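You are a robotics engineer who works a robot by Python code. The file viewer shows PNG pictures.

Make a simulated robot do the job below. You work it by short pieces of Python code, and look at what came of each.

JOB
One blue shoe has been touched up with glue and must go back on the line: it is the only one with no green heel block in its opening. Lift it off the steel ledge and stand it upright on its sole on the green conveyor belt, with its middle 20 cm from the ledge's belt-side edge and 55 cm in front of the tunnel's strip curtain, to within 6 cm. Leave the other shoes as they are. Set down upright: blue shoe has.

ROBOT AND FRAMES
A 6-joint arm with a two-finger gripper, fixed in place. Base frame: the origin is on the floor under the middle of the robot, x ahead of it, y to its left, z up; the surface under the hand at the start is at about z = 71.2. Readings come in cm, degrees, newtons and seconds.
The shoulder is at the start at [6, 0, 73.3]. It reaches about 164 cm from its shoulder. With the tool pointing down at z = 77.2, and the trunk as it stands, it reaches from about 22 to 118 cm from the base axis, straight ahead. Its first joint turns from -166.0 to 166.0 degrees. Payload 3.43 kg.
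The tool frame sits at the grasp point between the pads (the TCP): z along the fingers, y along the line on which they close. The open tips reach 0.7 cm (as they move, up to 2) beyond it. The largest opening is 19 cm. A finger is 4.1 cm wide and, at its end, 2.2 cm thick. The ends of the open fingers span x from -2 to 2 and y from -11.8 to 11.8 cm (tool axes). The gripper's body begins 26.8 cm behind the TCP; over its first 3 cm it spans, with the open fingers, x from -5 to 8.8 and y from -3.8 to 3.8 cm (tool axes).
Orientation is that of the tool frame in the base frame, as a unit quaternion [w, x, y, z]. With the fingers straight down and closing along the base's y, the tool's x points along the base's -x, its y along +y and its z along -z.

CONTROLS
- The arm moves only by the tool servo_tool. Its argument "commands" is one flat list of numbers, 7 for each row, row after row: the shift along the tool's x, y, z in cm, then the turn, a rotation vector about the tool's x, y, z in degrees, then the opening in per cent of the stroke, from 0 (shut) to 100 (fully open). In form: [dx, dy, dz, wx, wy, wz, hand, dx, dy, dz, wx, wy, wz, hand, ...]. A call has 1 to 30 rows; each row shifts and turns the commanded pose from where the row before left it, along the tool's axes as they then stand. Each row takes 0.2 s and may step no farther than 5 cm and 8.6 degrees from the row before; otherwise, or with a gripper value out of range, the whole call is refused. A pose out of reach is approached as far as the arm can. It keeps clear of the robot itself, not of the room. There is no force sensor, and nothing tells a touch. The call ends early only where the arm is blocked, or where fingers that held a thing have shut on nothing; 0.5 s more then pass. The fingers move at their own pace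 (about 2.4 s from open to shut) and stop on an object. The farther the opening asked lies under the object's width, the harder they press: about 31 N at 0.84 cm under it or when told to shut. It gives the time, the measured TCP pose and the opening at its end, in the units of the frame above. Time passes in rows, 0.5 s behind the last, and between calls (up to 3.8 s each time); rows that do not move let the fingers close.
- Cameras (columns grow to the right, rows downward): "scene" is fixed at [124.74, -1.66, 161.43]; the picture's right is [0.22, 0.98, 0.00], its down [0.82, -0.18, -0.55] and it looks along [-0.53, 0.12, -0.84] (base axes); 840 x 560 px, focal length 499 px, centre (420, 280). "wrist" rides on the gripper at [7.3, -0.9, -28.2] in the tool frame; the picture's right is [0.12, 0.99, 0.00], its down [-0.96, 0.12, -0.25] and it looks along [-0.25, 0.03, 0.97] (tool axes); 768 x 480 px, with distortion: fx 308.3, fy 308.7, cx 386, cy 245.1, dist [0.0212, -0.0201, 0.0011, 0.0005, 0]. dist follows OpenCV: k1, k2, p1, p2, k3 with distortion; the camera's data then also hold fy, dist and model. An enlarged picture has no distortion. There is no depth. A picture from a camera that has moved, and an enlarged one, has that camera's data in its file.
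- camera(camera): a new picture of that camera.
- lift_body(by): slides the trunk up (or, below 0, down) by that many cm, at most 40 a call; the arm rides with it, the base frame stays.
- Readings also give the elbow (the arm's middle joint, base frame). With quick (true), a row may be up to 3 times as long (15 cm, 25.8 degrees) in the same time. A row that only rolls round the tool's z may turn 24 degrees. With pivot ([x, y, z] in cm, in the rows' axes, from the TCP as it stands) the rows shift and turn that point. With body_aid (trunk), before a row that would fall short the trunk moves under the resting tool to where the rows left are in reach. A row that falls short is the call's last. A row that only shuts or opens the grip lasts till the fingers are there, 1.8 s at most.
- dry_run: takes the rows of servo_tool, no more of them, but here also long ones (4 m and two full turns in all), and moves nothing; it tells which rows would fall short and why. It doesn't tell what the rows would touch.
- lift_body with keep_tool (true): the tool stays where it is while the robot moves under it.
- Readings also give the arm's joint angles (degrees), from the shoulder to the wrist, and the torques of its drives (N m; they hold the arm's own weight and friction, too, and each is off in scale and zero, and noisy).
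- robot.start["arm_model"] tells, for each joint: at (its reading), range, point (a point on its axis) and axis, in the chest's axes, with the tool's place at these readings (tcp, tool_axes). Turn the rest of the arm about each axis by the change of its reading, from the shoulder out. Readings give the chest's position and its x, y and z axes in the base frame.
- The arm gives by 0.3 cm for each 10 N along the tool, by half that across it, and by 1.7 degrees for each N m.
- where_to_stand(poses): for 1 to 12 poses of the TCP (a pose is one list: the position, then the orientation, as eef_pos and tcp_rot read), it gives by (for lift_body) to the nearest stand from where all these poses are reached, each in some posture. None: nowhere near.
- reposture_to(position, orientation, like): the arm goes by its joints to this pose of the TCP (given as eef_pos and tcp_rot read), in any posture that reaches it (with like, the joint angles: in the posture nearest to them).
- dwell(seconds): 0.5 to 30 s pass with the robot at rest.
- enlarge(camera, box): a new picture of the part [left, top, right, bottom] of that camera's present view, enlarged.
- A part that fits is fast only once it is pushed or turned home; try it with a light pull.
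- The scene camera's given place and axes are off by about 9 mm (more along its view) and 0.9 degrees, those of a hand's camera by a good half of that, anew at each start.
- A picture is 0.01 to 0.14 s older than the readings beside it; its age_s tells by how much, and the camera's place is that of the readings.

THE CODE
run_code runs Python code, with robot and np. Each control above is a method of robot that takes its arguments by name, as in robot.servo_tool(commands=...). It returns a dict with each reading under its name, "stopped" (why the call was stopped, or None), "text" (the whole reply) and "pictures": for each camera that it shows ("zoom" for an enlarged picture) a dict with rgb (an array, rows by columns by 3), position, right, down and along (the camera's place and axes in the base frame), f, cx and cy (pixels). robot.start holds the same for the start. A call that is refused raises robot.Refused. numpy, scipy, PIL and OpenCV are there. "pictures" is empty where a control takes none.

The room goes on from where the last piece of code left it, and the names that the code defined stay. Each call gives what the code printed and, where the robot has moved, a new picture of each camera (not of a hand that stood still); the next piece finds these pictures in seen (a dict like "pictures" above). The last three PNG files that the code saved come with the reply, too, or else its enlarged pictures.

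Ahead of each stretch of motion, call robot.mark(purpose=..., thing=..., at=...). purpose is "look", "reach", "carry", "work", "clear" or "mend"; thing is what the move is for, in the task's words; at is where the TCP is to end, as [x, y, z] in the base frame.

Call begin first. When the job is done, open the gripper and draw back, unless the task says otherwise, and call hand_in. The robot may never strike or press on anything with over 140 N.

Request:
begin()

```text
The code runs in /workdir/runs/start0.
time: 0.0
eef_pos: [72.78, 50.87, 102.2]
tcp_rot: [0.0, -0.001, 1.0, 0.0]
width: 19.0
joint angles: [-37.4, 24.0, 0.0, 62.7, 0.0, 93.3, 37.4]
joint torques: [2.61, -53.61, 0.13, -29.37, -0.22, 0.98, 0.33]
elbow: [32.26, 20.08, 136.3]
trunk travel left (down, up): [-10.8, 13.2]
chest position: [-0.04, -0.09, 73.34]
chest axes: [[1.0, 0.0, -0.0001], [0.0, 1.0, -0.0003], [0.0001, 0.0003, 1.0]]
at 0 s; pictures: scene, wrist
```

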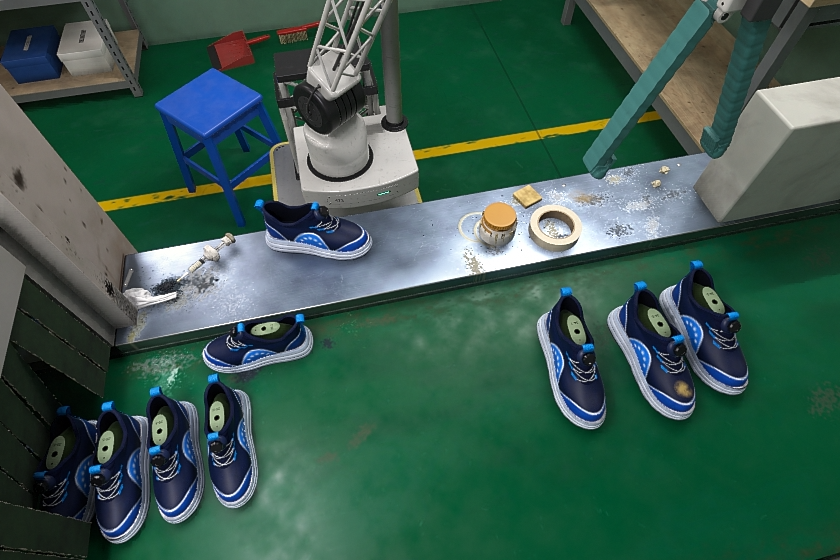

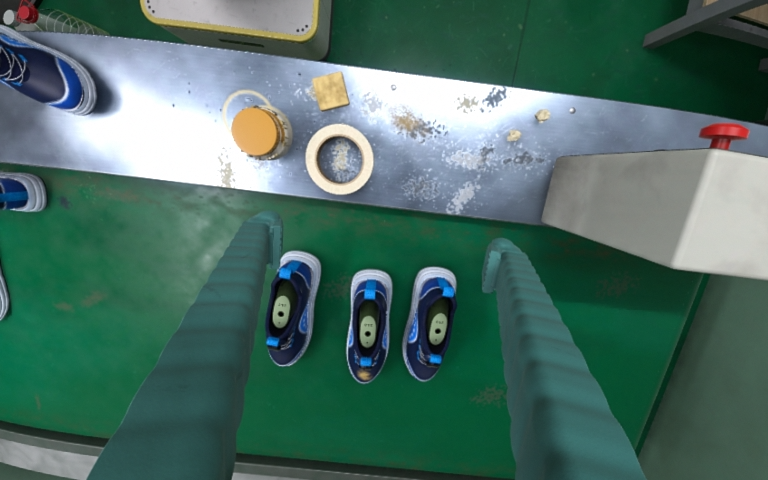

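```python
s=robot.start
print({k:v for k,v in s.items() if k not in('pictures',)})
for c,p in s['pictures'].items():
    print(c,{k:v for k,v in p.items() if k!='rgb'})
z1=robot.enlarge(camera='scene',box=[235,170,395,280])
z2=robot.enlarge(camera='scene',box=[0,220,340,560])
z3=robot.enlarge(camera='wrist',box=[0,0,200,130])
```

```text
{'stopped': None, 'text': 'time: 0.0\neef_pos: [72.78, 50.87, 102.2]\ntcp_rot: [0.0, -0.001, 1.0, 0.0]\nwidth: 19.0\njoint angles: [-37.4, 24.0, 0.0, 62.7, 0.0, 93.3, 37.4]\njoint torques: [2.61, -53.61, 0.13, -29.37, -0.22, 0.98, 0.33]\nelbow: [32.26, 20.08, 136.3]\ntrunk travel left (down, up): [-10.8, 13.2]\nchest position: [-0.04, -0.09, 73.34]\nchest axes: [[1.0, 0.0, -0.0001], [0.0, 1.0, -0.0003], [0.0001, 0.0003, 1.0]]', 'time': 0.0, 'eef_pos': [72.78, 50.87, 102.2], 'tcp_rot': [0.0, -0.001, 1.0, 0.0], 'width': 19.0, 'joint angles': [-37.4, 24.0, 0.0, 62.7, 0.0, 93.3, 37.4], 'joint torques': [2.61, -53.61, 0.13, -29.37, -0.22, 0.98, 0.33], 'elbow': [32.26, 20.08, 136.3], 'trunk travel left (down, up)': [-10.8, 13.2], 'chest position': [-0.04, -0.09, 73.34], 'chest axes': [[1.0, 0.0, -0.0001], [0.0, 1.0, -0.0003], [0.0001, 0.0003, 1.0]], 'arm_model': {'at': [-37.39, 23.98, 0.0, 62.75, 0.0, 93.27, 37.39], 'range': [[-164.0, 164.0], [-84.0, 118.0], [0.0, 0.0], [2.0, 147.0], [-164.0, 164.0], [-115.0, 115.0], [-172.0, 172.0]], 'point': [[6.0, -0.01, -21.43], [5.99, -0.02, 0.01], [12.85, 5.22, 19.41], [32.3, 20.07, 62.73], [45.09, 29.84, 68.42], [72.73, 50.96, 70.42], [72.73, 50.97, 63.42]], 'axis': [[0.0001, 0.0003, -1.0], [-0.6072, 0.7945, 0.0002], [0.0, 0.0, 0.0], [-0.6072, 0.7945, 0.0002], [0.7932, 0.6062, 0.0573], [-0.6072, 0.7945, 0.0001], [0.0002, 0.0003, -1.0]], 'slides': [False, False, False, False, False, False, False], 'tcp':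 [72.73, 50.97, 28.92], 'tool_axes': [[-1.0, 0.0, -0.0002], [0.0, 1.0, 0.0003], [0.0002, 0.0003, -1.0]]}}
scene {'position': array([124.74,  -1.66, 161.43]), 'right': array([0.2172, 0.9761, 0.    ]), 'down': array([ 0.8179, -0.182 , -0.5457]), 'along': array([-0.5327,  0.1185, -0.838 ]), 'f': 498.6, 'cx': 420.0, 'cy': 280.0, 'age_s': 0.099}
wrist {'position': array([ 65.42,  50.21, 130.42]), 'right': array([-1.196e-01,  9.928e-01, -5.000e-04]), 'down': array([0.9617, 0.116 , 0.2483]), 'along': array([ 0.2466,  0.0292, -0.9687]), 'f': 308.3, 'cx': 386.0, 'cy': 245.1, 'fy': 308.7, 'dist': array([ 0.0212, -0.0201,  0.0011,  0.0005,  0.    ]), 'model': 'radial', 'age_s': 0.027}
at 0 s; pictures: 002_zoom.png, 003_zoom.png, 004_zoom.png
```

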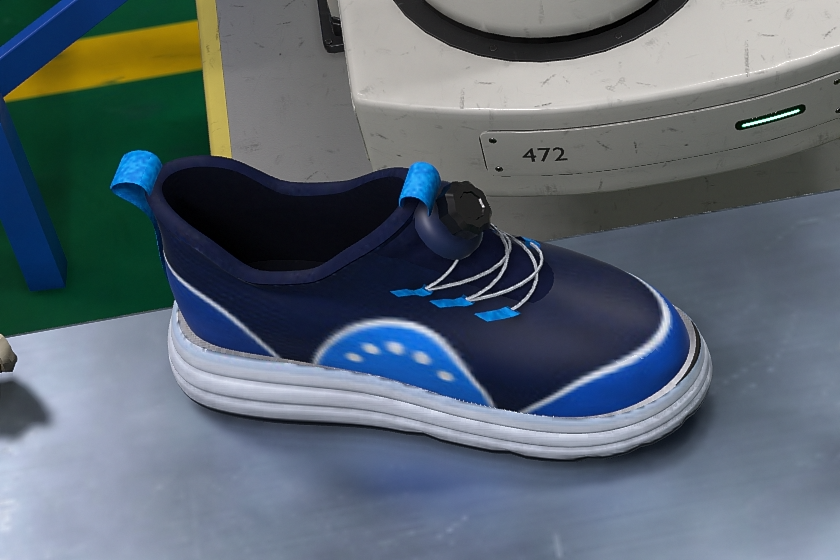

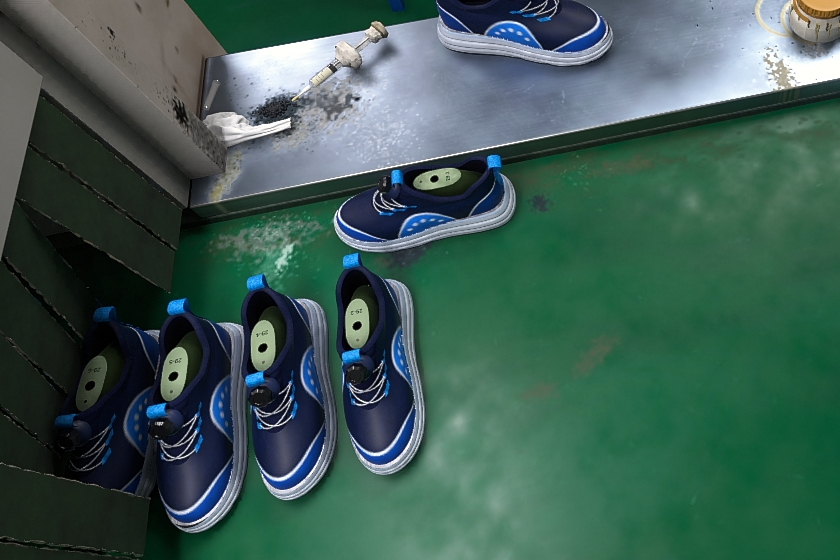

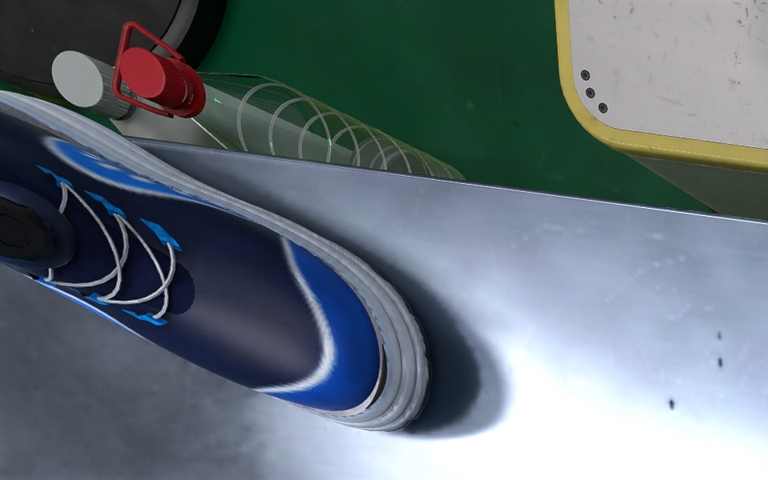

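```python
import cv2
from PIL import Image
from scipy.spatial.transform import Rotation as R
def ray(p,u,v):
    if 'dist' in p and p['dist'] is not None:
        K=np.array([[p['f'],0,p['cx']],[0,p.get('fy',p['f']),p['cy']],[0,0,1]])
        x,y=cv2.undistortPoints(np.array([[[u,v]]],float),K,np.array(p['dist']))[0,0]
    else:
        x=(u-p['cx'])/p['f'];y=(v-p['cy'])/p.get('fy',p['f'])
    d=np.array(p['along'])+x*np.array(p['right'])+y*np.array(p['down'])
    return np.array(p['position']),d/np.linalg.norm(d)
def onz(p,u,v,z):
    o,d=ray(p,u,v);return o+d*(z-o[2])/d[2]
def tri(*obs):
    A=np.zeros((3,3));b=np.zeros(3);rs=[]
    for p,u,v in obs:
        o,d=ray(p,u,v);M=np.eye(3)-np.outer(d,d);A+=M;b+=M@o;rs.append((o,M))
    x=np.linalg.solve(A,b)
    return x.round(2),[round(float(np.linalg.norm(M@(x-o))),2) for o,M in rs]
def proj(p,X):
    X=np.array(X,float).reshape(-1,3)-p['position']
    c=np.stack([X@p['right'],X@p['down'],X@p['along']],1)
    K=np.array([[p['f'],0,p['cx']],[0,p.get('fy',p['f']),p['cy']],[0,0,1]])
    return cv2.projectPoints(c,np.zeros(3),np.zeros(3),K,np.array(p.get('dist',np.zeros(5)),float))[0][:,0]
S0=s['pictures']['scene'];W0=s['pictures']['wrist']
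a=robot.enlarge(camera='scene',box=[440,160,740,320])['pictures']['zoom']
b=robot.enlarge(camera='wrist',box=[200,50,580,250])['pictures']['zoom']
c=robot.enlarge(camera='scene',box=[0,240,200,440])['pictures']['zoom']
for p in (a,b,c): print({k:v for k,v in p.items() if k!='rgb'},p['rgb'].shape)
```

```text
{'position': array([124.74,  -1.66, 161.43]), 'right': array([0.2172, 0.9761, 0.    ]), 'down': array([ 0.8179, -0.182 , -0.5457]), 'along': array([-0.5327,  0.1185, -0.838 ]), 'f': 1396.2, 'cx': -56.0, 'cy': 392.0, 'age_s': 0.099} (560, 840, 3)
{'position': array([ 65.42,  50.21, 130.42]), 'right': array([-1.196e-01,  9.928e-01, -5.000e-04]), 'down': array([0.9617, 0.116 , 0.2483]), 'along': array([ 0.2466,  0.0292, -0.9687]), 'f': 625.1, 'cx': 376.2, 'cy': 432.3, 'age_s': 0.027} (480, 768, 3)
{'position': array([124.74,  -1.66, 161.43]), 'right': array([0.2172, 0.9761, 0.    ]), 'down': array([ 0.8179, -0.182 , -0.5457]), 'along': array([-0.5327,  0.1185, -0.838 ]), 'f': 1396.2, 'cx': 1176.0, 'cy': 112.0, 'age_s': 0.099} (560, 840, 3)
at 0 s; pictures: 005_zoom.png, 006_zoom.png, 007_zoom.png
```

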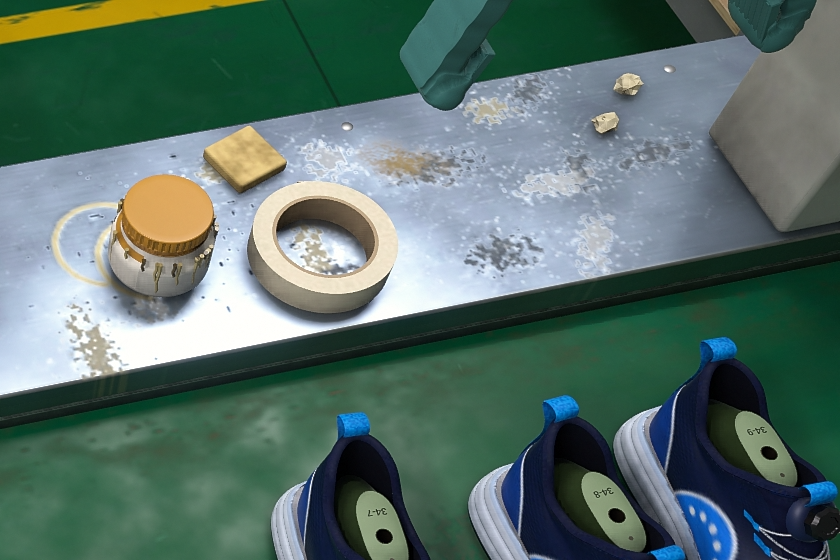

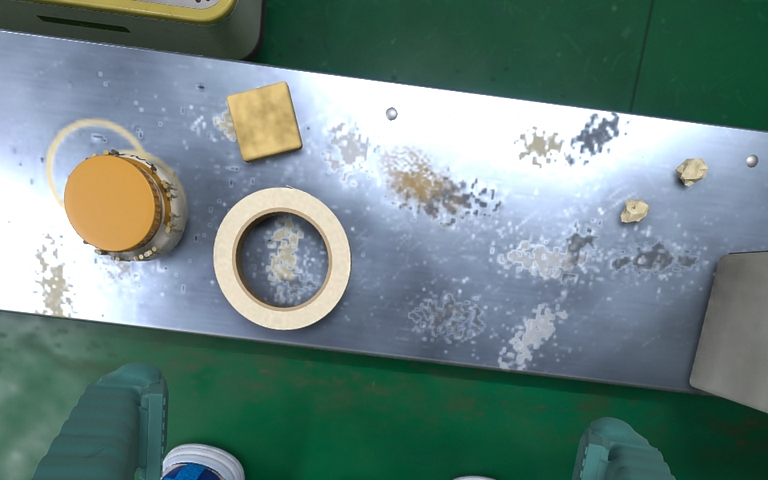

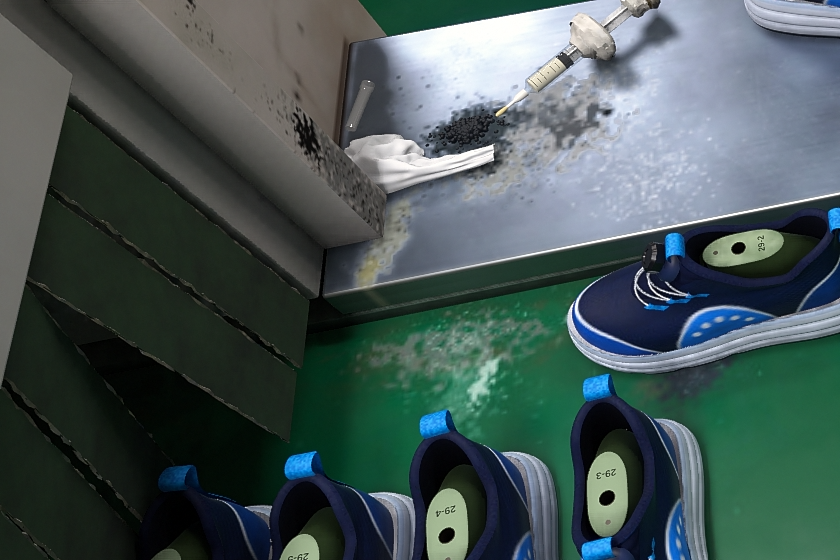

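```python
print('rivet1',tri((a,347,127),(b,391.5,114)))
print('rivet2',tri((a,669,69),(b,752,161)))
print('crumb',tri((a,605,122),(b,634,211)))
print('box corner',tri((a,783,232),(b,691,385)))
print('spot',tri((a,174,155),(b,201,88)))
print('block hole',tri((S0,577,335),(W0,283,314)), tri((S0,660,324),(W0,367.5,333.5)),tri((S0,714.5,302),(W0,438,329)))
for z in (73,74,75,76):
    print('z',z)
    print(' edge scene',[onz(a,*q,z).round(1) for q in [(0,397),(400,316),(839,230)]],[onz(c,*q,z).round(1) for q in [(324,294),(839,196)]])
    print(' edge wrist',[onz(b,*q,z).round(1) for q in [(0,311),(400,358),(690,392)]],onz(W0,0,162,z).round(1))
    print(' back scene',[onz(a,*q,z).round(1) for q in [(0,167),(740,37)]],onz(c,350,43,z).round(1))
    print(' back wrist',[onz(b,*q,z).round(1) for q in [(0,29),(767,131)]])
print('belt edge',[onz(a,*q,71.2).round(1) for q in [(0,428),(839,262)]],onz(c,310,333,71.2).round(1))
print('curtain',[onz(c,*q,z).round(1) for z in (71.2,73,75) for q in [(299,368),(288,441)]],[onz(S0,90,530,z).round(1) for z in (71.2,73,75)])
```

```text
rivet1 (array([52.65, 49.38, 76.01]), [0.77, 0.77])
rivet2 (array([53.2 , 77.73, 77.63]), [0.73, 0.73])
crumb (array([57.91, 69.34, 77.84]), [0.73, 0.73])
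box corner (array([71.23, 77.45, 77.64]), [0.56, 0.56])
spot (array([52.56, 34.26, 75.96]), [0.73, 0.73])
block hole (array([91.8 , 34.97, 81.49]), [0.62, 0.62]) (array([93.25, 49.9 , 82.47]), [0.57, 0.57]) (array([91.07, 61.92, 82.34]), [0.48, 0.48])
z 73
 edge scene [array([69.9, 14.9, 73. ]), array([69.4, 47.3, 73. ]), array([69. , 85.7, 73. ])] [array([ 70.4, -50.4,  73. ]), array([ 70.3, -14.7,  73. ])]
 edge wrist [array([72.9, 16.8, 73. ]), array([72.8, 53.3, 73. ]), array([72.7, 80.5, 73. ])] [ 72.8 -20.6  73. ]
 back scene [array([47.4, 20.4, 73. ]), array([46.7, 89.6, 73. ])] [ 48.2 -50.7  73. ]
 back wrist [array([50.1, 17.5, 73. ]), array([50. , 81.5, 73. ])]
z 74
 edge scene [array([70.5, 14.7, 74. ]), array([70. , 46.7, 74. ]), array([69.6, 84.7, 74. ])] [array([ 71. , -49.8,  74. ]), array([ 70.9, -14.5,  74. ])]
 edge wrist [array([72.7, 17.4, 74. ]), array([72.6, 53.2, 74. ]), array([72.6, 80. , 74. ])] [ 72.6 -19.4  74. ]
 back scene [array([48.3, 20.1, 74. ]), array([47.6, 88.5, 74. ])] [ 49.1 -50.2  74. ]
 back wrist [array([50.3, 18.1, 74. ]), array([50.3, 81. , 74. ])]
z 75
 edge scene [array([71.1, 14.5, 75. ]), array([70.6, 46.2, 75. ]), array([70.3, 83.7, 75. ])] [array([ 71.6, -49.3,  75. ]), array([ 71.6, -14.4,  75. ])]
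 edge wrist [array([72.6, 18. , 75. ]), array([72.5, 53.2, 75. ]), array([72.4, 79.5, 75. ])] [ 72.5 -18.2  75. ]
 back scene [array([49.2, 19.9, 75. ]), array([48.5, 87.5, 75. ])] [ 50.  -49.6  75. ]
 back wrist [array([50.6, 18.6, 75. ]), array([50.6, 80.4, 75. ])]
z 76
 edge scene [array([71.7, 14.3, 76. ]), array([71.2, 45.6, 76. ]), array([70.9, 82.7, 76. ])] [array([ 72.2, -48.7,  76. ]), array([ 72.2, -14.2,  76. ])]
 edge wrist [array([72.5, 18.6, 76. ]), array([72.4, 53.1, 76. ]), array([72.3, 78.9, 76. ])] [ 72.4 -16.9  76. ]
 back scene [array([50. , 19.6, 76. ]), array([49.4, 86.5, 76. ])] [ 50.8 -49.1  76. ]
 back wrist [array([50.9, 19.2, 76. ]), array([50.8, 79.9, 76. ])]
belt edge [array([71.5, 14.5, 71.2]), array([70.9, 85.6, 71.2])] [ 72.2 -52.   71.2]
curtain [array([ 74.8, -52.4,  71.2]), array([ 80.1, -52.6,  71.2]), array([ 75.8, -51.4,  73. ]), array([ 81. , -51.5,  73. ]), array([ 76.9, -50.3,  75. ]), array([ 82. , -50.4,  75. ])] [array([103.1, -51.9,  71.2]), array([103.6, -50.9,  73. ]), array([104. , -49.8,  75. ])]
at 0 s; pictures: none, as the robot has not moved
```

```python
Z1=z1['pictures']['zoom'];Z3=z3['pictures']['zoom']
print('toe lace tab',tri((Z1,497,314),(Z3,147,320)),tri((Z1,452,302),(Z3,97,299)), tri((Z1,530,243),(Z3,165,237)))
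print('dial',tri((Z1,467,205),(Z3,15,228)))
for n,q,z in [('heel',(170,345),77.5),('toe',(712,375),77.5),('bot1',(230,414),75.6),('bot2',(420,434),75.6),('bot3',(560,461),75.6),('bot4',(650,443),76)]:
    print(n,onz(Z1,*q,z).round(1))
f=robot.enlarge(camera='scene',box=[560,0,840,200])['pictures']['zoom']
g=robot.enlarge(camera='scene',box=[250,280,640,540])['pictures']['zoom']
h=robot.enlarge(camera='wrist',box=[240,220,520,400])['pictures']['zoom']
```

```text
toe lace tab (array([59.64, -5.44, 82.25]), [0.48, 0.48]) (array([59.05, -7.08, 82.69]), [0.51, 0.51]) (array([56.17, -3.77, 82.31]), [0.33, 0.33])
dial (array([57.2 , -5.76, 86.13]), [0.45, 0.45])
heel [ 53.8 -19.4  77.5]
toe [60.3  2.4 77.5]
bot1 [ 56.5 -17.6  75.6]
bot2 [59.2 -9.9 75.6]
bot3 [61.9 -4.4 75.6]
bot4 [62.1 -0.6 76. ]
at 0 s; pictures: 008_zoom.png, 009_zoom.png, 010_zoom.png
```

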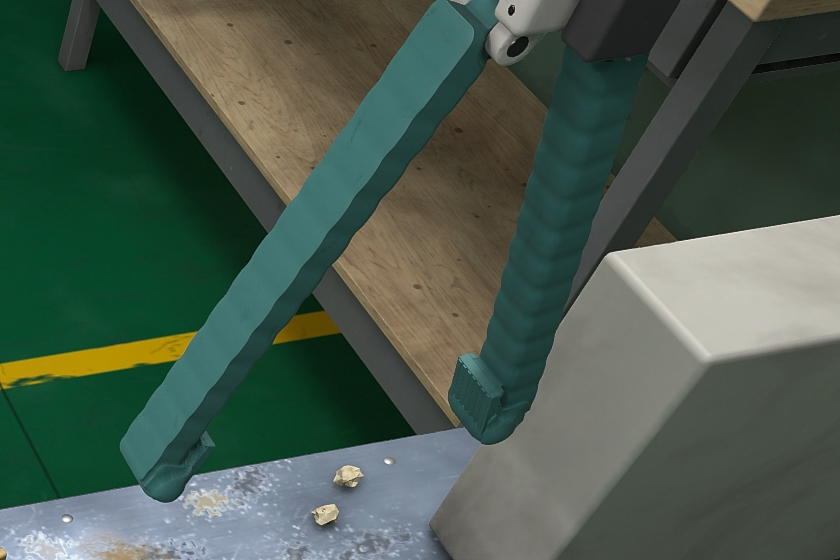

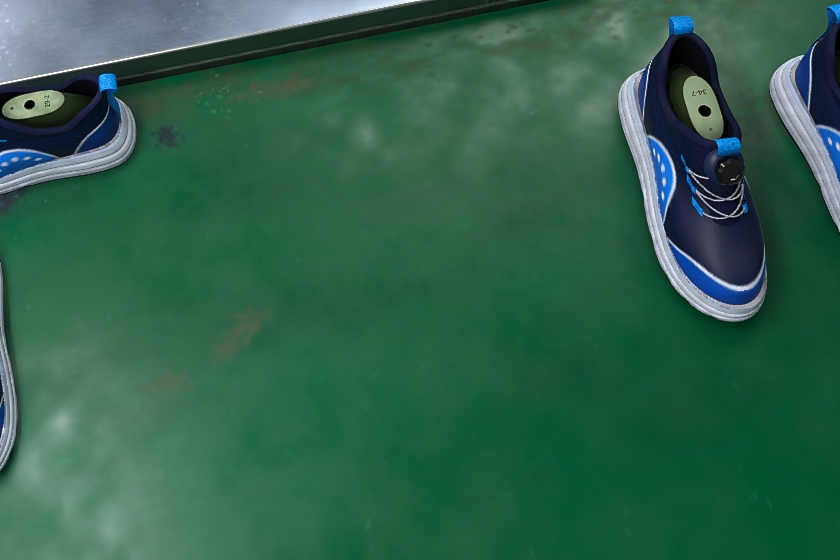

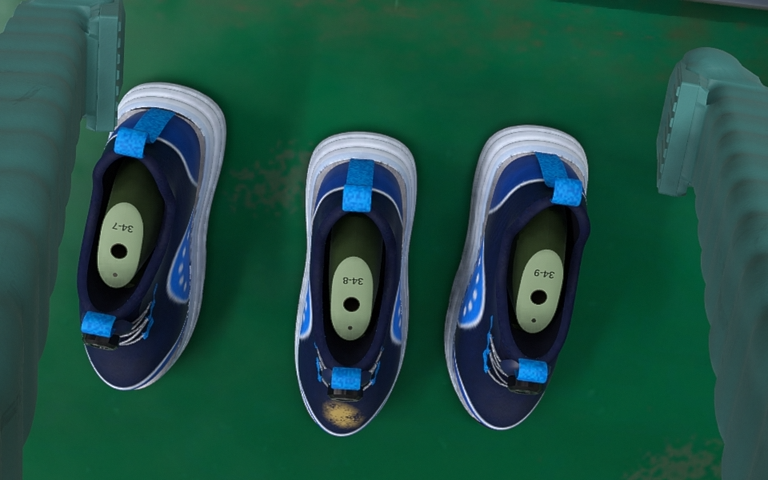

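```python
def Rq(q): return R.from_quat([q[1],q[2],q[3],q[0]])
R0=R.from_matrix(np.diag([-1.,1,-1]))
def Ryaw(y): return R.from_euler('z',y,degrees=True)*R0
def rows_from(P,Rs,H):
    out=[]
    for i in range(1,len(P)):
        d=Rs[i-1].inv().apply(np.array(P[i])-np.array(P[i-1]));w=(Rs[i-1].inv()*Rs[i]).as_rotvec(degrees=True)
        assert np.linalg.norm(d)<=5 and np.linalg.norm(w)<=8.6,(i,d,w)
        out+=[*map(float,d),*map(float,w),float(H[i])]
    return out
def ease(t): return 0.5-0.5*np.cos(np.pi*np.clip(t,0,1))
def line(st,p1,R1,h0,h1,n):
    p0=np.array(st['eef_pos']);Ra=Rq(st['tcp_rot']);w=(Ra.inv()*R1).as_rotvec()
    T=ease(np.linspace(0,1,n+1))
    return rows_from([p0+(np.array(p1)-p0)*t for t in T],[Ra*R.from_rotvec(w*t) for t in T],[h0+(h1-h0)*t for t in T])
print(onz(Z3,420,385,77.5))
pre=[56.6,-9.6,95]
cmd=line(s,pre,Ryaw(73),100,78,22)
d=robot.dry_run(commands=cmd);print(d['text'])
```

```text
[60.89158318  2.94872697 77.5       ]
every row is in reach
at 0 s; pictures: scene, wrist
```

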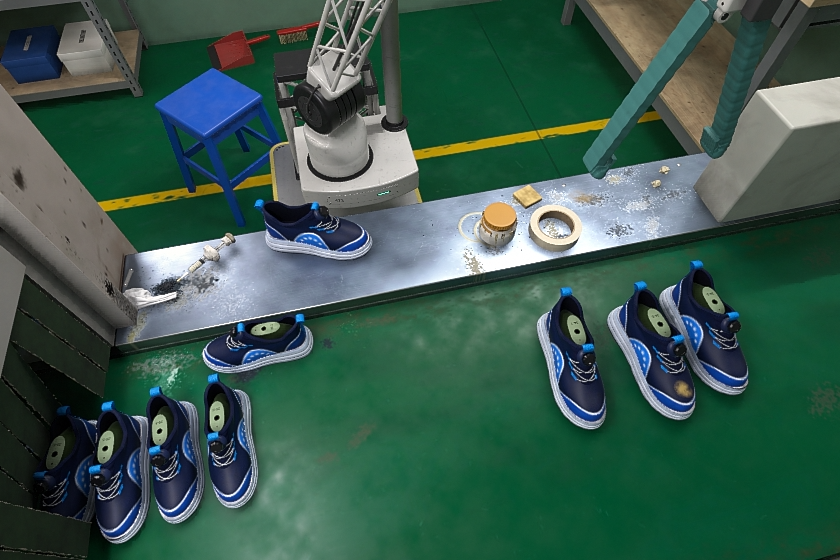

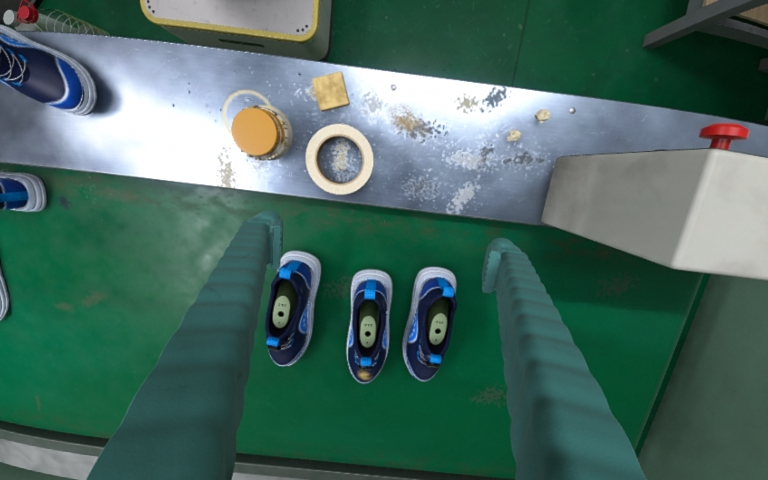

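```python
robot.mark(purpose='reach',thing='blue shoe with no green heel block',at=pre)
r1=robot.servo_tool(commands=cmd);print(r1['text'])
```

```text
time: 4.8
eef_pos: [56.54, -9.47, 95.15]
tcp_rot: [0.001, -0.596, 0.803, 0.0]
width: 14.82
joint angles: [10.8, -3.5, 0.0, 107.4, 0.1, 76.1, -83.9]
joint torques: [1.58, -22.73, 0.19, -29.12, -0.39, 1.24, 0.34]
elbow: [6.34, -0.1, 144.18]
joints allow a turn about the tool's z of: [250.0, -90.0]
trunk travel left (down, up): [-10.8, 13.2]
chest position: [-0.04, -0.11, 73.34]
chest axes: [[1.0, 0.0, -0.0001], [0.0, 1.0, 0.0], [0.0001, 0.0, 1.0]]
at 5 s; pictures: scene, wrist
```

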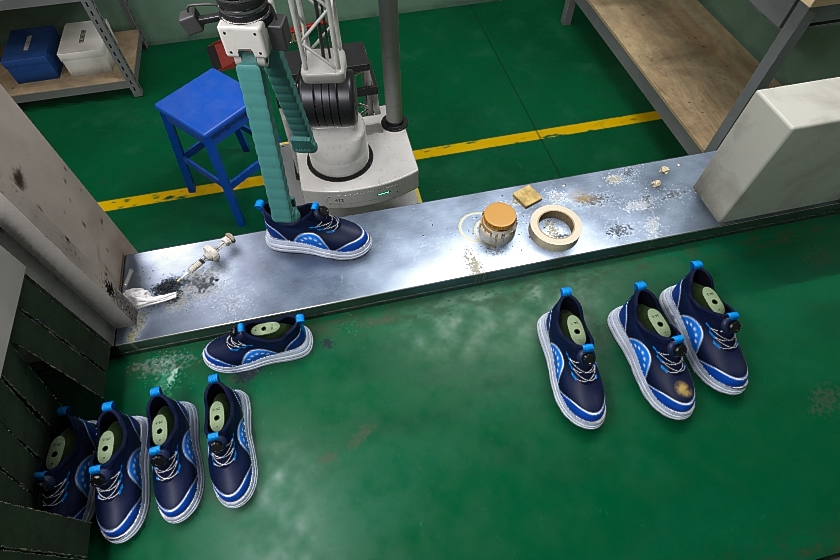

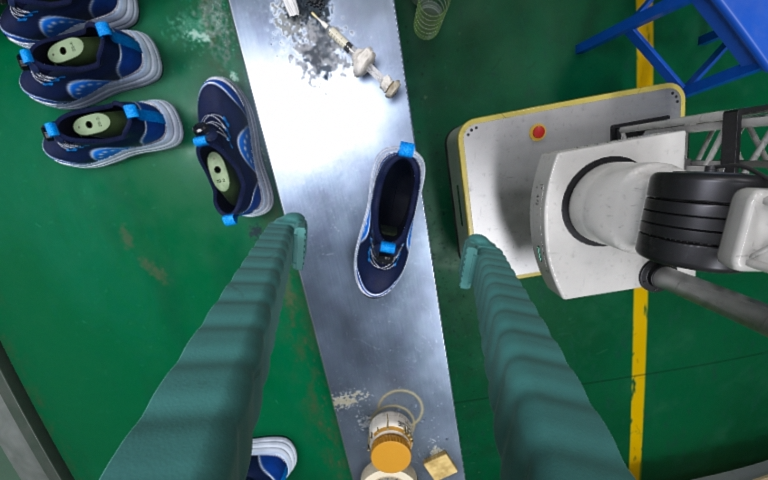

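```python
W1=seen['wrist'];S1=seen['scene']
e1=robot.enlarge(camera='wrist',box=[250,130,530,310])['pictures']['zoom']
e2=robot.enlarge(camera='wrist',box=[190,0,450,160])['pictures']['zoom']
e3=robot.enlarge(camera='scene',box=[190,110,430,280])['pictures']['zoom']
```

```text
at 5 s; pictures: 015_zoom.png, 016_zoom.png, 017_zoom.png
```

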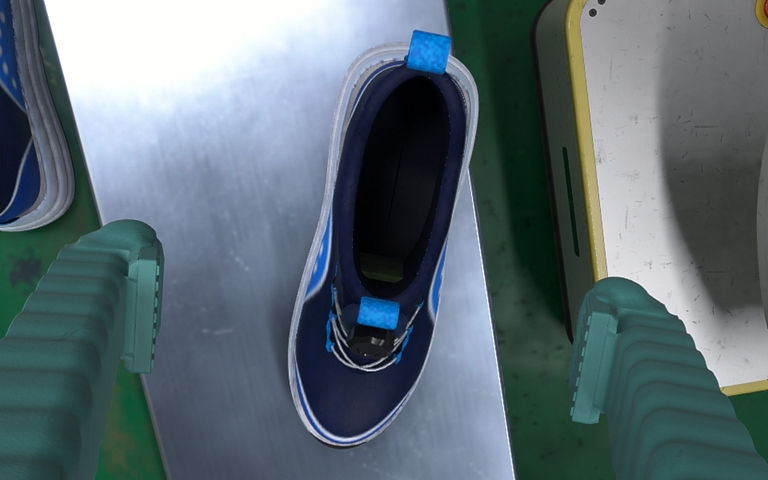

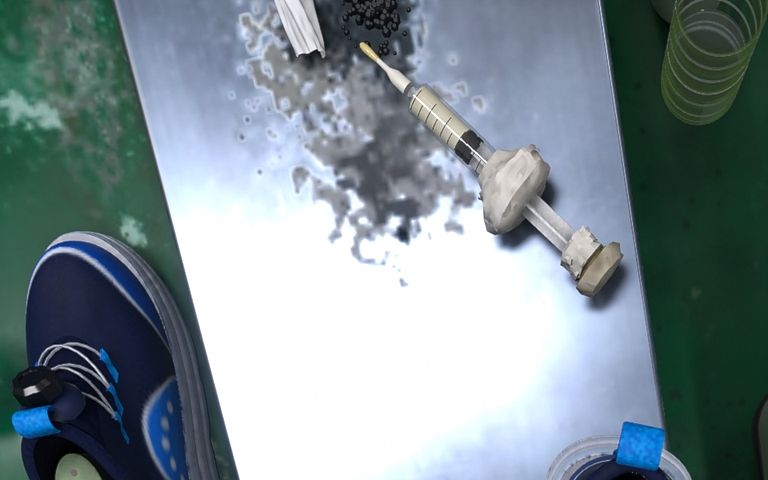

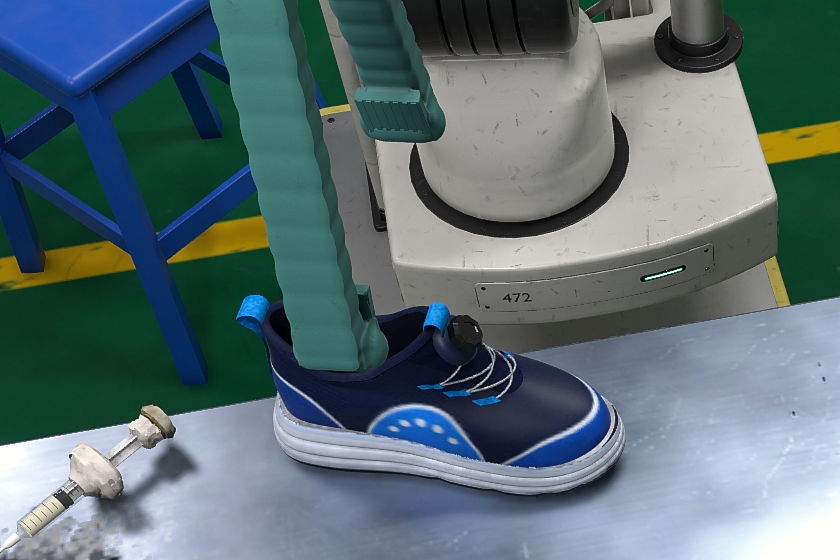

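```python
from scipy.optimize import least_squares
e4=robot.enlarge(camera='wrist',box=[310,370,486,480])['pictures']['zoom']
e5=robot.enlarge(camera='wrist',box=[30,20,300,190])['pictures']['zoom']
e6=robot.enlarge(camera='wrist',box=[60,170,300,320])['pictures']['zoom']
```

```text
at 5 s; pictures: 018_zoom.png, 019_zoom.png, 020_zoom.png
```

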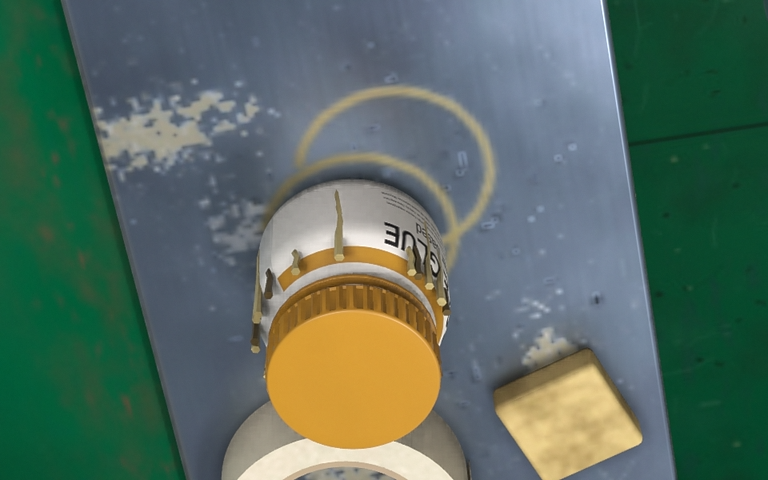

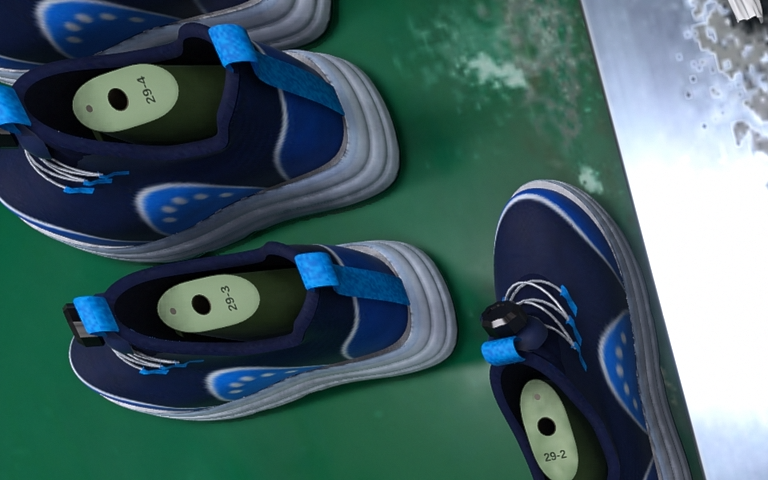

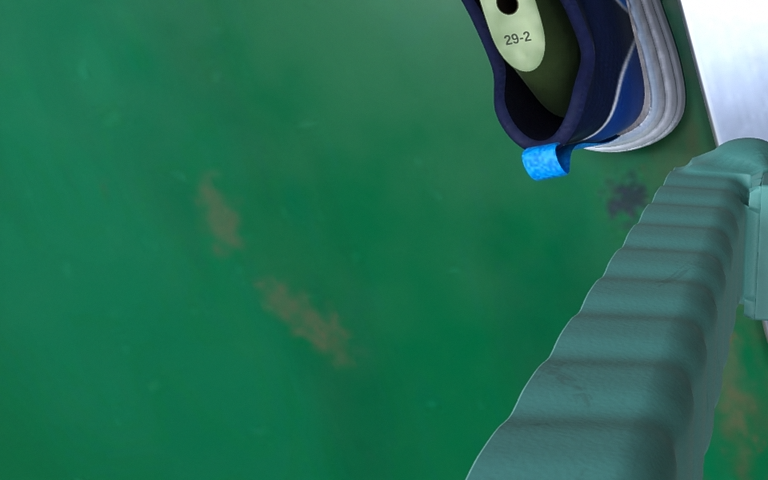

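```python
def is_scene(p): return abs(p['position'][0]-124.74)<.01
def corr(p,x):
    e=x[:6] if is_scene(p) else x[6:12]
    M=np.stack([p['right'],p['down'],p['along']],1)
    M2=M@R.from_rotvec(e[3:],degrees=True).as_matrix()
    q=dict(p);q['position']=p['position']+M@e[:3];q['right'],q['down'],q['along']=M2.T
    return q
pts={'rivet1':([(a,347,127),(b,391.5,114)],'L'),'rivet2':([(a,669,69),(b,752,161)],'L'),
'spot':([(a,174,155),(b,201,88),(e4,597,299)],'L'),
'lid':([(a,168,207),(b,110,203),(e4,353,379)],None),
'crumb':([(a,605,122),(b,634,211)],None),
'h7':([(a,384,537),(h,119,251)],None),'h8':([(a,617,516),(h,351.5,304)],None),'h9':([(a,768.5,453),(h,538.5,297)],None),
'h2':([(c,739,247),(e5,546.5,426.5)],None),'h3':([(c,606,498),(e5,201,304)],None),'h4':([(c,446,535),(e5,117.5,99)],None),
'syr':([(c,497,114),(e2,361,44)],None),
'dark':([(g,168,136),(e6,627,197),(W0,64,202)],'B'),
'or1':([(g,240,337),(e6,305,320),(W0,92,298)],'B'),
'heeltab':([(Z1,135,170),(e1,429,52)],None),'tongue':([(Z1,421,180),(e1,378,312)],None),
'dial':([(Z1,467,205),(e1,370,342),(Z3,15,228)],None)}
names=list(pts)
X0=np.concatenate([np.zeros(12),[75.8]]+[tri(*pts[n][0])[0] for n in names])
def res(x):
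    r=[x[:3]/np.array([.5,.5,.9]),x[3:6]/.55,x[6:9]/.3,x[9:12]/.3]
    for i,n in enumerate(names):
        X=x[13+3*i:16+3*i]
        sg=0.3 if n in('or1','dial','heeltab','tongue','dark','crumb') else 0.1
        for p,u,v in pts[n][0]:
            o,d=ray(corr(p,x),u,v);r.append(np.cross(X-o,d)/sg)
        if pts[n][1]=='L': r.append([(X[2]-x[12])/.1])
        if pts[n][1]=='B': r.append([(X[2]-71.2)/.15])
    return np.concatenate(r)
sol=least_squares(res,X0,diff_step=None);xc=sol.x
print(sol.cost,xc[:13].round(2))
for i,n in enumerate(names): print(n,xc[13+3*i:16+3*i].round(2))
L=xc[12]
E1=corr(e1,xc)
out=[(400,43),(352,66),(336,110),(326,190),(305,270),(290,330),(290,385),(305,428),(335,447),(375,436),(412,390),(436,325),(447,255),(466,175),(479,105),(466,65)]
O=np.array([onz(E1,*q,L+2.3) for q in out]);print(O.round(1))
print('edge',[onz(corr(p,xc),u,v,L).round(1) for p,u,v in [(a,0,397),(a,839,230),(c,324,294),(c,839,196),(b,0,311),(e1,45,0),(e1,168,479)]])
print('curtain',[onz(corr(c,xc),*q,z).round(1) for z in (71.2,73,75) for q in [(299,368),(288,441)]],[onz(corr(S0,xc),90,530,z).round(1) for z in (71.2,73,75)])
```

```text
4.052954536904724 [-1.500e-01  2.000e-01 -1.050e+00 -4.700e-01  2.600e-01  3.800e-01
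 -1.000e-01 -1.300e-01  9.000e-02  1.200e-01 -1.000e-02 -1.000e-02
  7.497e+01]
rivet1 [52.79 49.77 74.95]
rivet2 [52.74 79.64 74.97]
spot [52.65 34.44 75.  ]
lid [62.69 29.85 81.24]
crumb [57.82 70.59 75.73]
h7 [92.15 34.9  81.16]
h8 [94.14 50.3  81.16]
h9 [92.11 62.45 81.21]
h2 [ 77.88 -20.56  79.79]
h3 [ 93.   -29.28  79.77]
h4 [ 93.14 -38.47  79.79]
syr [ 61.32 -37.69  76.85]
dark [ 79.14 -10.31  71.21]
or1 [98.77 -6.81 71.21]
heeltab [ 52.51 -18.46  85.67]
tongue [56.65 -7.5  86.78]
dial [57.31 -5.89 85.66]
[[ 53.3 -19.5  77.3]
 [ 56.1 -18.8  77.3]
 [ 57.3 -16.7  77.3]
 [ 58.7 -12.5  77.3]
 [ 60.7  -8.3  77.3]
 [ 62.3  -5.   77.3]
 [ 62.9  -1.7  77.3]
 [ 62.6   1.1  77.3]
 [ 61.1   2.7  77.3]
 [ 58.6   2.4  77.3]
 [ 55.9  -0.1  77.3]
 [ 53.9  -3.8  77.3]
 [ 52.6  -7.7  77.3]
 [ 50.9 -12.   77.3]
 [ 49.7 -15.6  77.3]
 [ 50.1 -17.8  77.3]]
edge [array([72.4, 14.5, 75. ]), array([72.2, 83.9, 75. ]), array([ 72.4, -49.5,  75. ]), array([ 72.6, -14.4,  75. ]), array([72.4, 17.9, 75. ]), array([ 72.1, -25.3,  75. ]), array([72.2,  3.9, 75. ])]
curtain [array([ 75.6, -52.8,  71.2]), array([ 80.9, -52.9,  71.2]), array([ 76.5, -51.7,  73. ]), array([ 81.7, -51.9,  73. ]), array([ 77.6, -50.6,  75. ]), array([ 82.7, -50.8,  75. ])] [array([104. , -52.5,  71.2]), array([104.4, -51.5,  73. ]), array([104.9, -50.4,  75. ])]
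at 5 s; pictures: none, as the robot has not moved
```

```python
gp=[56.05,-9.2,78.4]
cmd=line(r1,gp,Ryaw(69),78,62,9)+[0,0,0,0,0,0,0]
robot.mark(purpose='reach',thing='blue shoe with no green heel block',at=gp)
r2=robot.servo_tool(commands=cmd);print(r2['text'])
k1=robot.enlarge(camera='scene',box=[235,170,395,280])['pictures']['zoom']
```

```text
time: 8.2
eef_pos: [55.88, -9.15, 78.67]
tcp_rot: [0.006, -0.562, 0.827, -0.008]
width: 7.35
joint angles: [10.3, -0.3, 0.0, 123.5, -0.2, 55.7, -78.6]
joint torques: [0.8, -16.05, 0.72, -25.82, -1.25, 1.39, 0.15]
elbow: [10.07, -0.55, 143.96]
joints allow a turn about the tool's z of: [250.0, -90.0]
trunk travel left (down, up): [-10.8, 13.2]
chest position: [-0.07, -0.1, 73.36]
chest axes: [[1.0, 0.0, 0.0002], [0.0, 1.0, 0.0], [-0.0002, 0.0, 1.0]]
at 8 s; pictures: scene, wrist, 022_zoom.png
```

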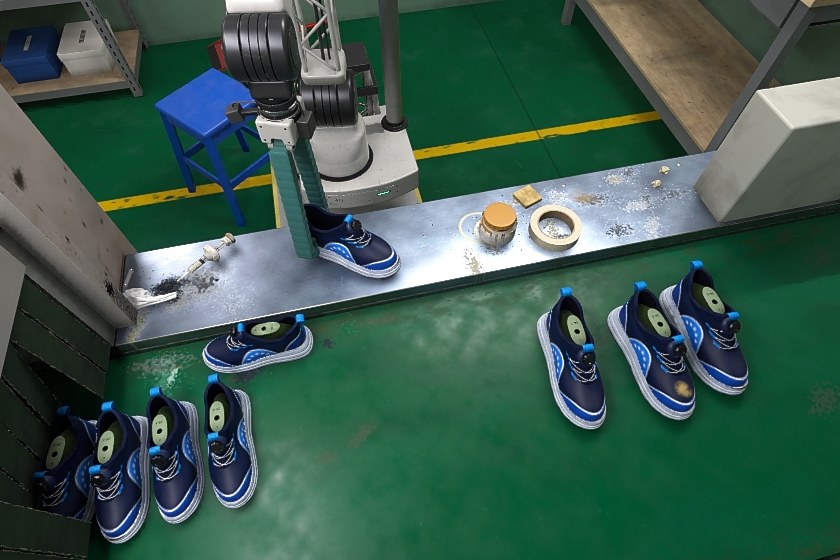

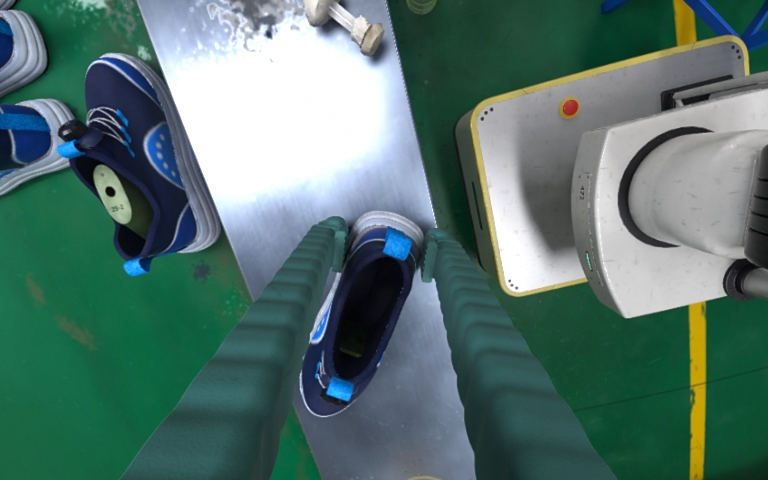

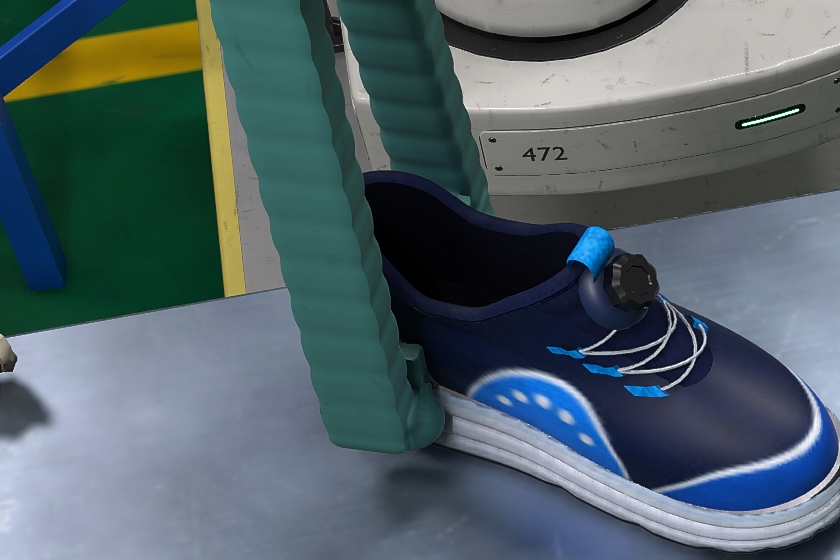

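```python
W2=seen['wrist'];S2=seen['scene']
k2=robot.enlarge(camera='wrist',box=[200,190,584,430])['pictures']['zoom']
k3=robot.enlarge(camera='wrist',box=[305,195,465,295])['pictures']['zoom']
k4=robot.enlarge(camera='scene',box=[270,190,420,290])['pictures']['zoom']
```

```text
at 8 s; pictures: 024_zoom.png, 025_zoom.png, 026_zoom.png
```

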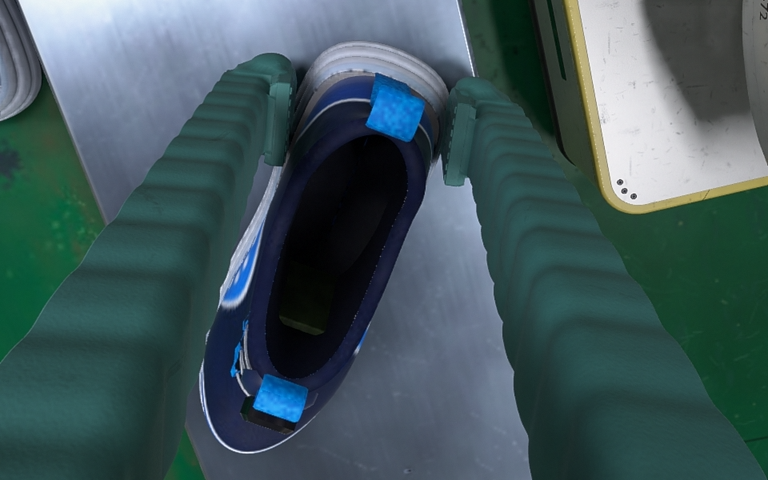

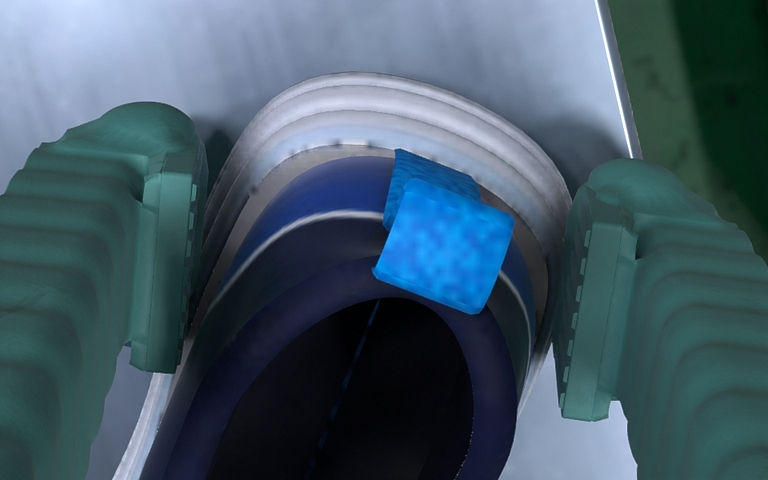

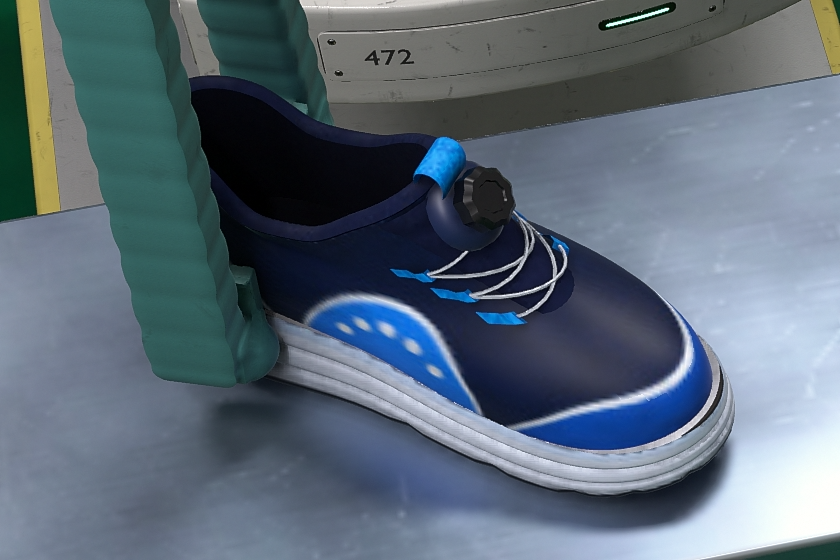

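```python
C=lambda p:corr(p,xc)
print('tongue',tri((C(k4),441,160),(C(k2),281,397)))
print('dial',tri((C(k4),487,196),(C(k2),268,418)))
print('heeltab',onz(C(k3),445,245,85.67))
for n,q0,q1,z in [('tab1',(412,292),(412,275),82.5),('tab2',(452,302),(454,295),82.2),('tab3',(497,314),(500,318),81.8),('dotA',(353,357),(344,328),79),('dotE',(446,376),(436,371),79),('toecorner',(520,412),(506,426),77.6)]:
    print(n,onz(C(Z1),*q0,z).round(2),onz(C(k4),*q1,z).round(2))
print('heel outline',[onz(C(k3),*q,77.3).round(1) for q in [(215,230),(262,150),(340,118),(450,135),(540,190),(560,260),(545,360),(150,400)]])
print('left side',[onz(C(k2),*q,77.3).round(1) for q in [(272,170),(240,240),(220,295),(200,375),(210,430),(245,454),(300,430)]])
print('bottom line before',[onz(C(Z1),*q,75).round(1) for q in [(230,414),(330,428),(420,434),(500,455),(560,461)]])
print('bottom line now',[onz(C(k4),*q,75).round(1) for q in [(280,381),(370,409),(460,452),(520,483),(590,497)]])
```

```text
tongue (array([61.45, -1.46, 86.75]), [0.03, 0.03])
dial (array([ 6.261e+01, -7.000e-02,  8.587e+01]), [0.04, 0.04])
heeltab [ 54.56767822 -10.9106916   85.67      ]
tab1 [58.49 -8.75 82.5 ] [62.84 -3.21 82.5 ]
tab2 [59.11 -7.27 82.2 ] [63.84 -1.88 82.2 ]
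tab3 [59.79 -5.61 81.8 ] [64.91 -0.43 81.8 ]
dotA [ 58.4  -11.78  79.  ] [61.96 -6.06 79.  ]
dotE [60.23 -8.19 79.  ] [64.65 -3.04 79.  ]
toecorner [61.65 -5.55 77.6 ] [66.65 -0.93 77.6 ]
heel outline [array([ 59.5, -10.3,  77.3]), array([ 58.1, -11.6,  77.3]), array([ 56.4, -11.9,  77.3]), array([ 54.3, -11. ,  77.3]), array([52.8, -9.4, 77.3]), array([52.8, -7.9, 77.3]), array([53.6, -5.9, 77.3]), array([61.9, -7.1, 77.3])]
left side [array([61.8, -7.5, 77.3]), array([64.5, -4.2, 77.3]), array([66.5, -1.4, 77.3]), array([69.2,  3. , 77.3]), array([69.8,  6.6, 77.3]), array([68.3,  8.6, 77.3]), array([64.8,  7.8, 77.3])]
bottom line before [array([ 57. , -17.6,  75. ]), array([ 58.7, -13.6,  75. ]), array([59.9, -9.9, 75. ]), array([61.7, -6.8, 75. ]), array([62.6, -4.4, 75. ])]
bottom line now [array([60.9, -9. , 75. ]), array([62.9, -5.8, 75. ]), array([65.6, -2.8, 75. ]), array([67.5, -0.8, 75. ]), array([68.7,  1.6, 75. ])]
at 8 s; pictures: none, as the robot has not moved
```

```python
def on_plane(p,u,v,P,n):
    o,d=ray(p,u,v);return o+d*((np.array(P)-o)@n)/(d@n)
Rt=Rq(r1['tcp_rot']);pt=np.array(r1['eef_pos']);ny=Rt.apply([0,1,0])
print('pad corners tool',[Rt.inv().apply(on_plane(C(e3),*q,pt+7.41*ny,ny)-pt).round(1) for q in [(355,100),(420,103),(432,137),(368,135)]])
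print('near tip outer',[Rt.inv().apply(on_plane(C(e3),*q,pt-9.6*ny,ny)-pt).round(1) for q in [(296,366),(360,370)]])
# sole side at the middle, before the slide
n=np.array([np.sin(np.radians(68)),-np.cos(np.radians(68)),0])
print('sole side',[on_plane(C(Z1),*q,[59.75,-10.3,77],n).round(1) for q in [(400,384),(400,396),(400,410),(400,428),(400,433)]])
Rt=Rq(r2['tcp_rot']);pt=np.array(r2['eef_pos']);ny=Rt.apply([0,1,0])
print('near tip now',[on_plane(C(k4),*q,pt-5.9*ny,ny).round(1) for q in [(155,378),(232,386)]])
k5=robot.enlarge(camera='scene',box=[285,225,345,265])['pictures']['zoom']
```

```text
pad corners tool [array([ 2.2,  7.4, -1.9]), array([-1.6,  7.4, -1.9]), array([-1.8,  7.4,  0.6]), array([2. , 7.4, 0.7])]
near tip outer [array([ 2.5, -9.6,  1.3]), array([-0.9, -9.6,  1.4])]
sole side [array([ 59.8, -10.1,  78.5]), array([ 59.8, -10.3,  77.6]), array([ 59.7, -10.4,  76.6]), array([ 59.6, -10.7,  75.3]), array([ 59.6, -10.7,  74.9])]
near tip now [array([ 60.6, -13.4,  76.3]), array([ 61.7, -10.6,  76.4])]
at 8 s; pictures: 027_zoom.png
```

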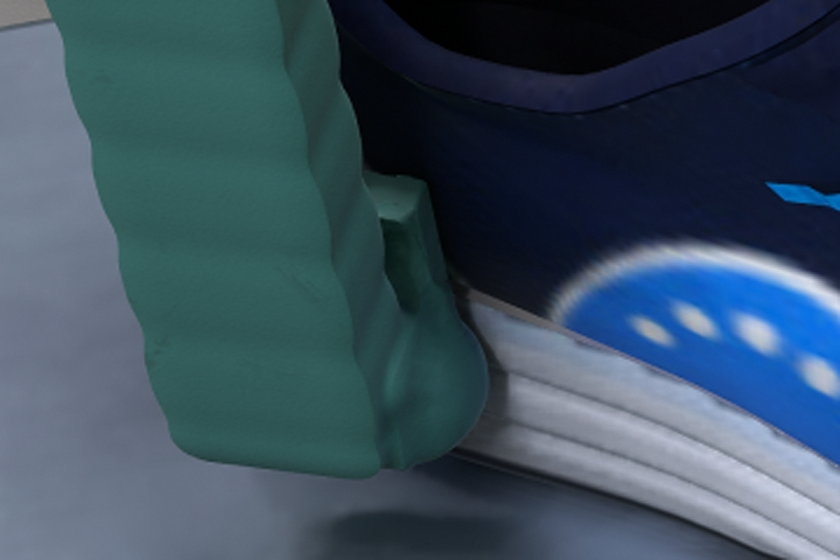

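```python
gp2=[60.55,-2.75,77.9]
robot.mark(purpose='mend',thing='blue shoe with no green heel block',at=gp2)
st={'eef_pos':gp,'tcp_rot':np.roll(Ryaw(69).as_quat(),1)}
cmd=[0,0,0,0,0,0,68]+line(st,gp2,Ryaw(53.7),68,62,6)
r3=robot.servo_tool(commands=cmd);print(r3['text'])
m1=robot.enlarge(camera='wrist',box=[200,120,584,360])['pictures']['zoom']
m2=robot.enlarge(camera='scene',box=[270,190,420,290])['pictures']['zoom']
```

```text
time: 11.2
eef_pos: [60.43, -2.69, 77.84]
tcp_rot: [-0.001, -0.45, 0.893, 0.001]
width: 11.7
joint angles: [2.9, 3.7, 0.0, 119.8, 0.2, 56.7, -56.6]
joint torques: [1.62, -28.14, 0.47, -29.1, -0.18, 0.73, 0.32]
elbow: [15.39, -0.26, 143.65]
joints allow a turn about the tool's z of: [220.0, -110.0]
trunk travel left (down, up): [-10.8, 13.2]
chest position: [-0.05, -0.1, 73.34]
chest axes: [[1.0, 0.0, 0.0], [0.0, 1.0, 0.0], [0.0, 0.0, 1.0]]
at 11 s; pictures: scene, wrist, 029_zoom.png, 030_zoom.png
```

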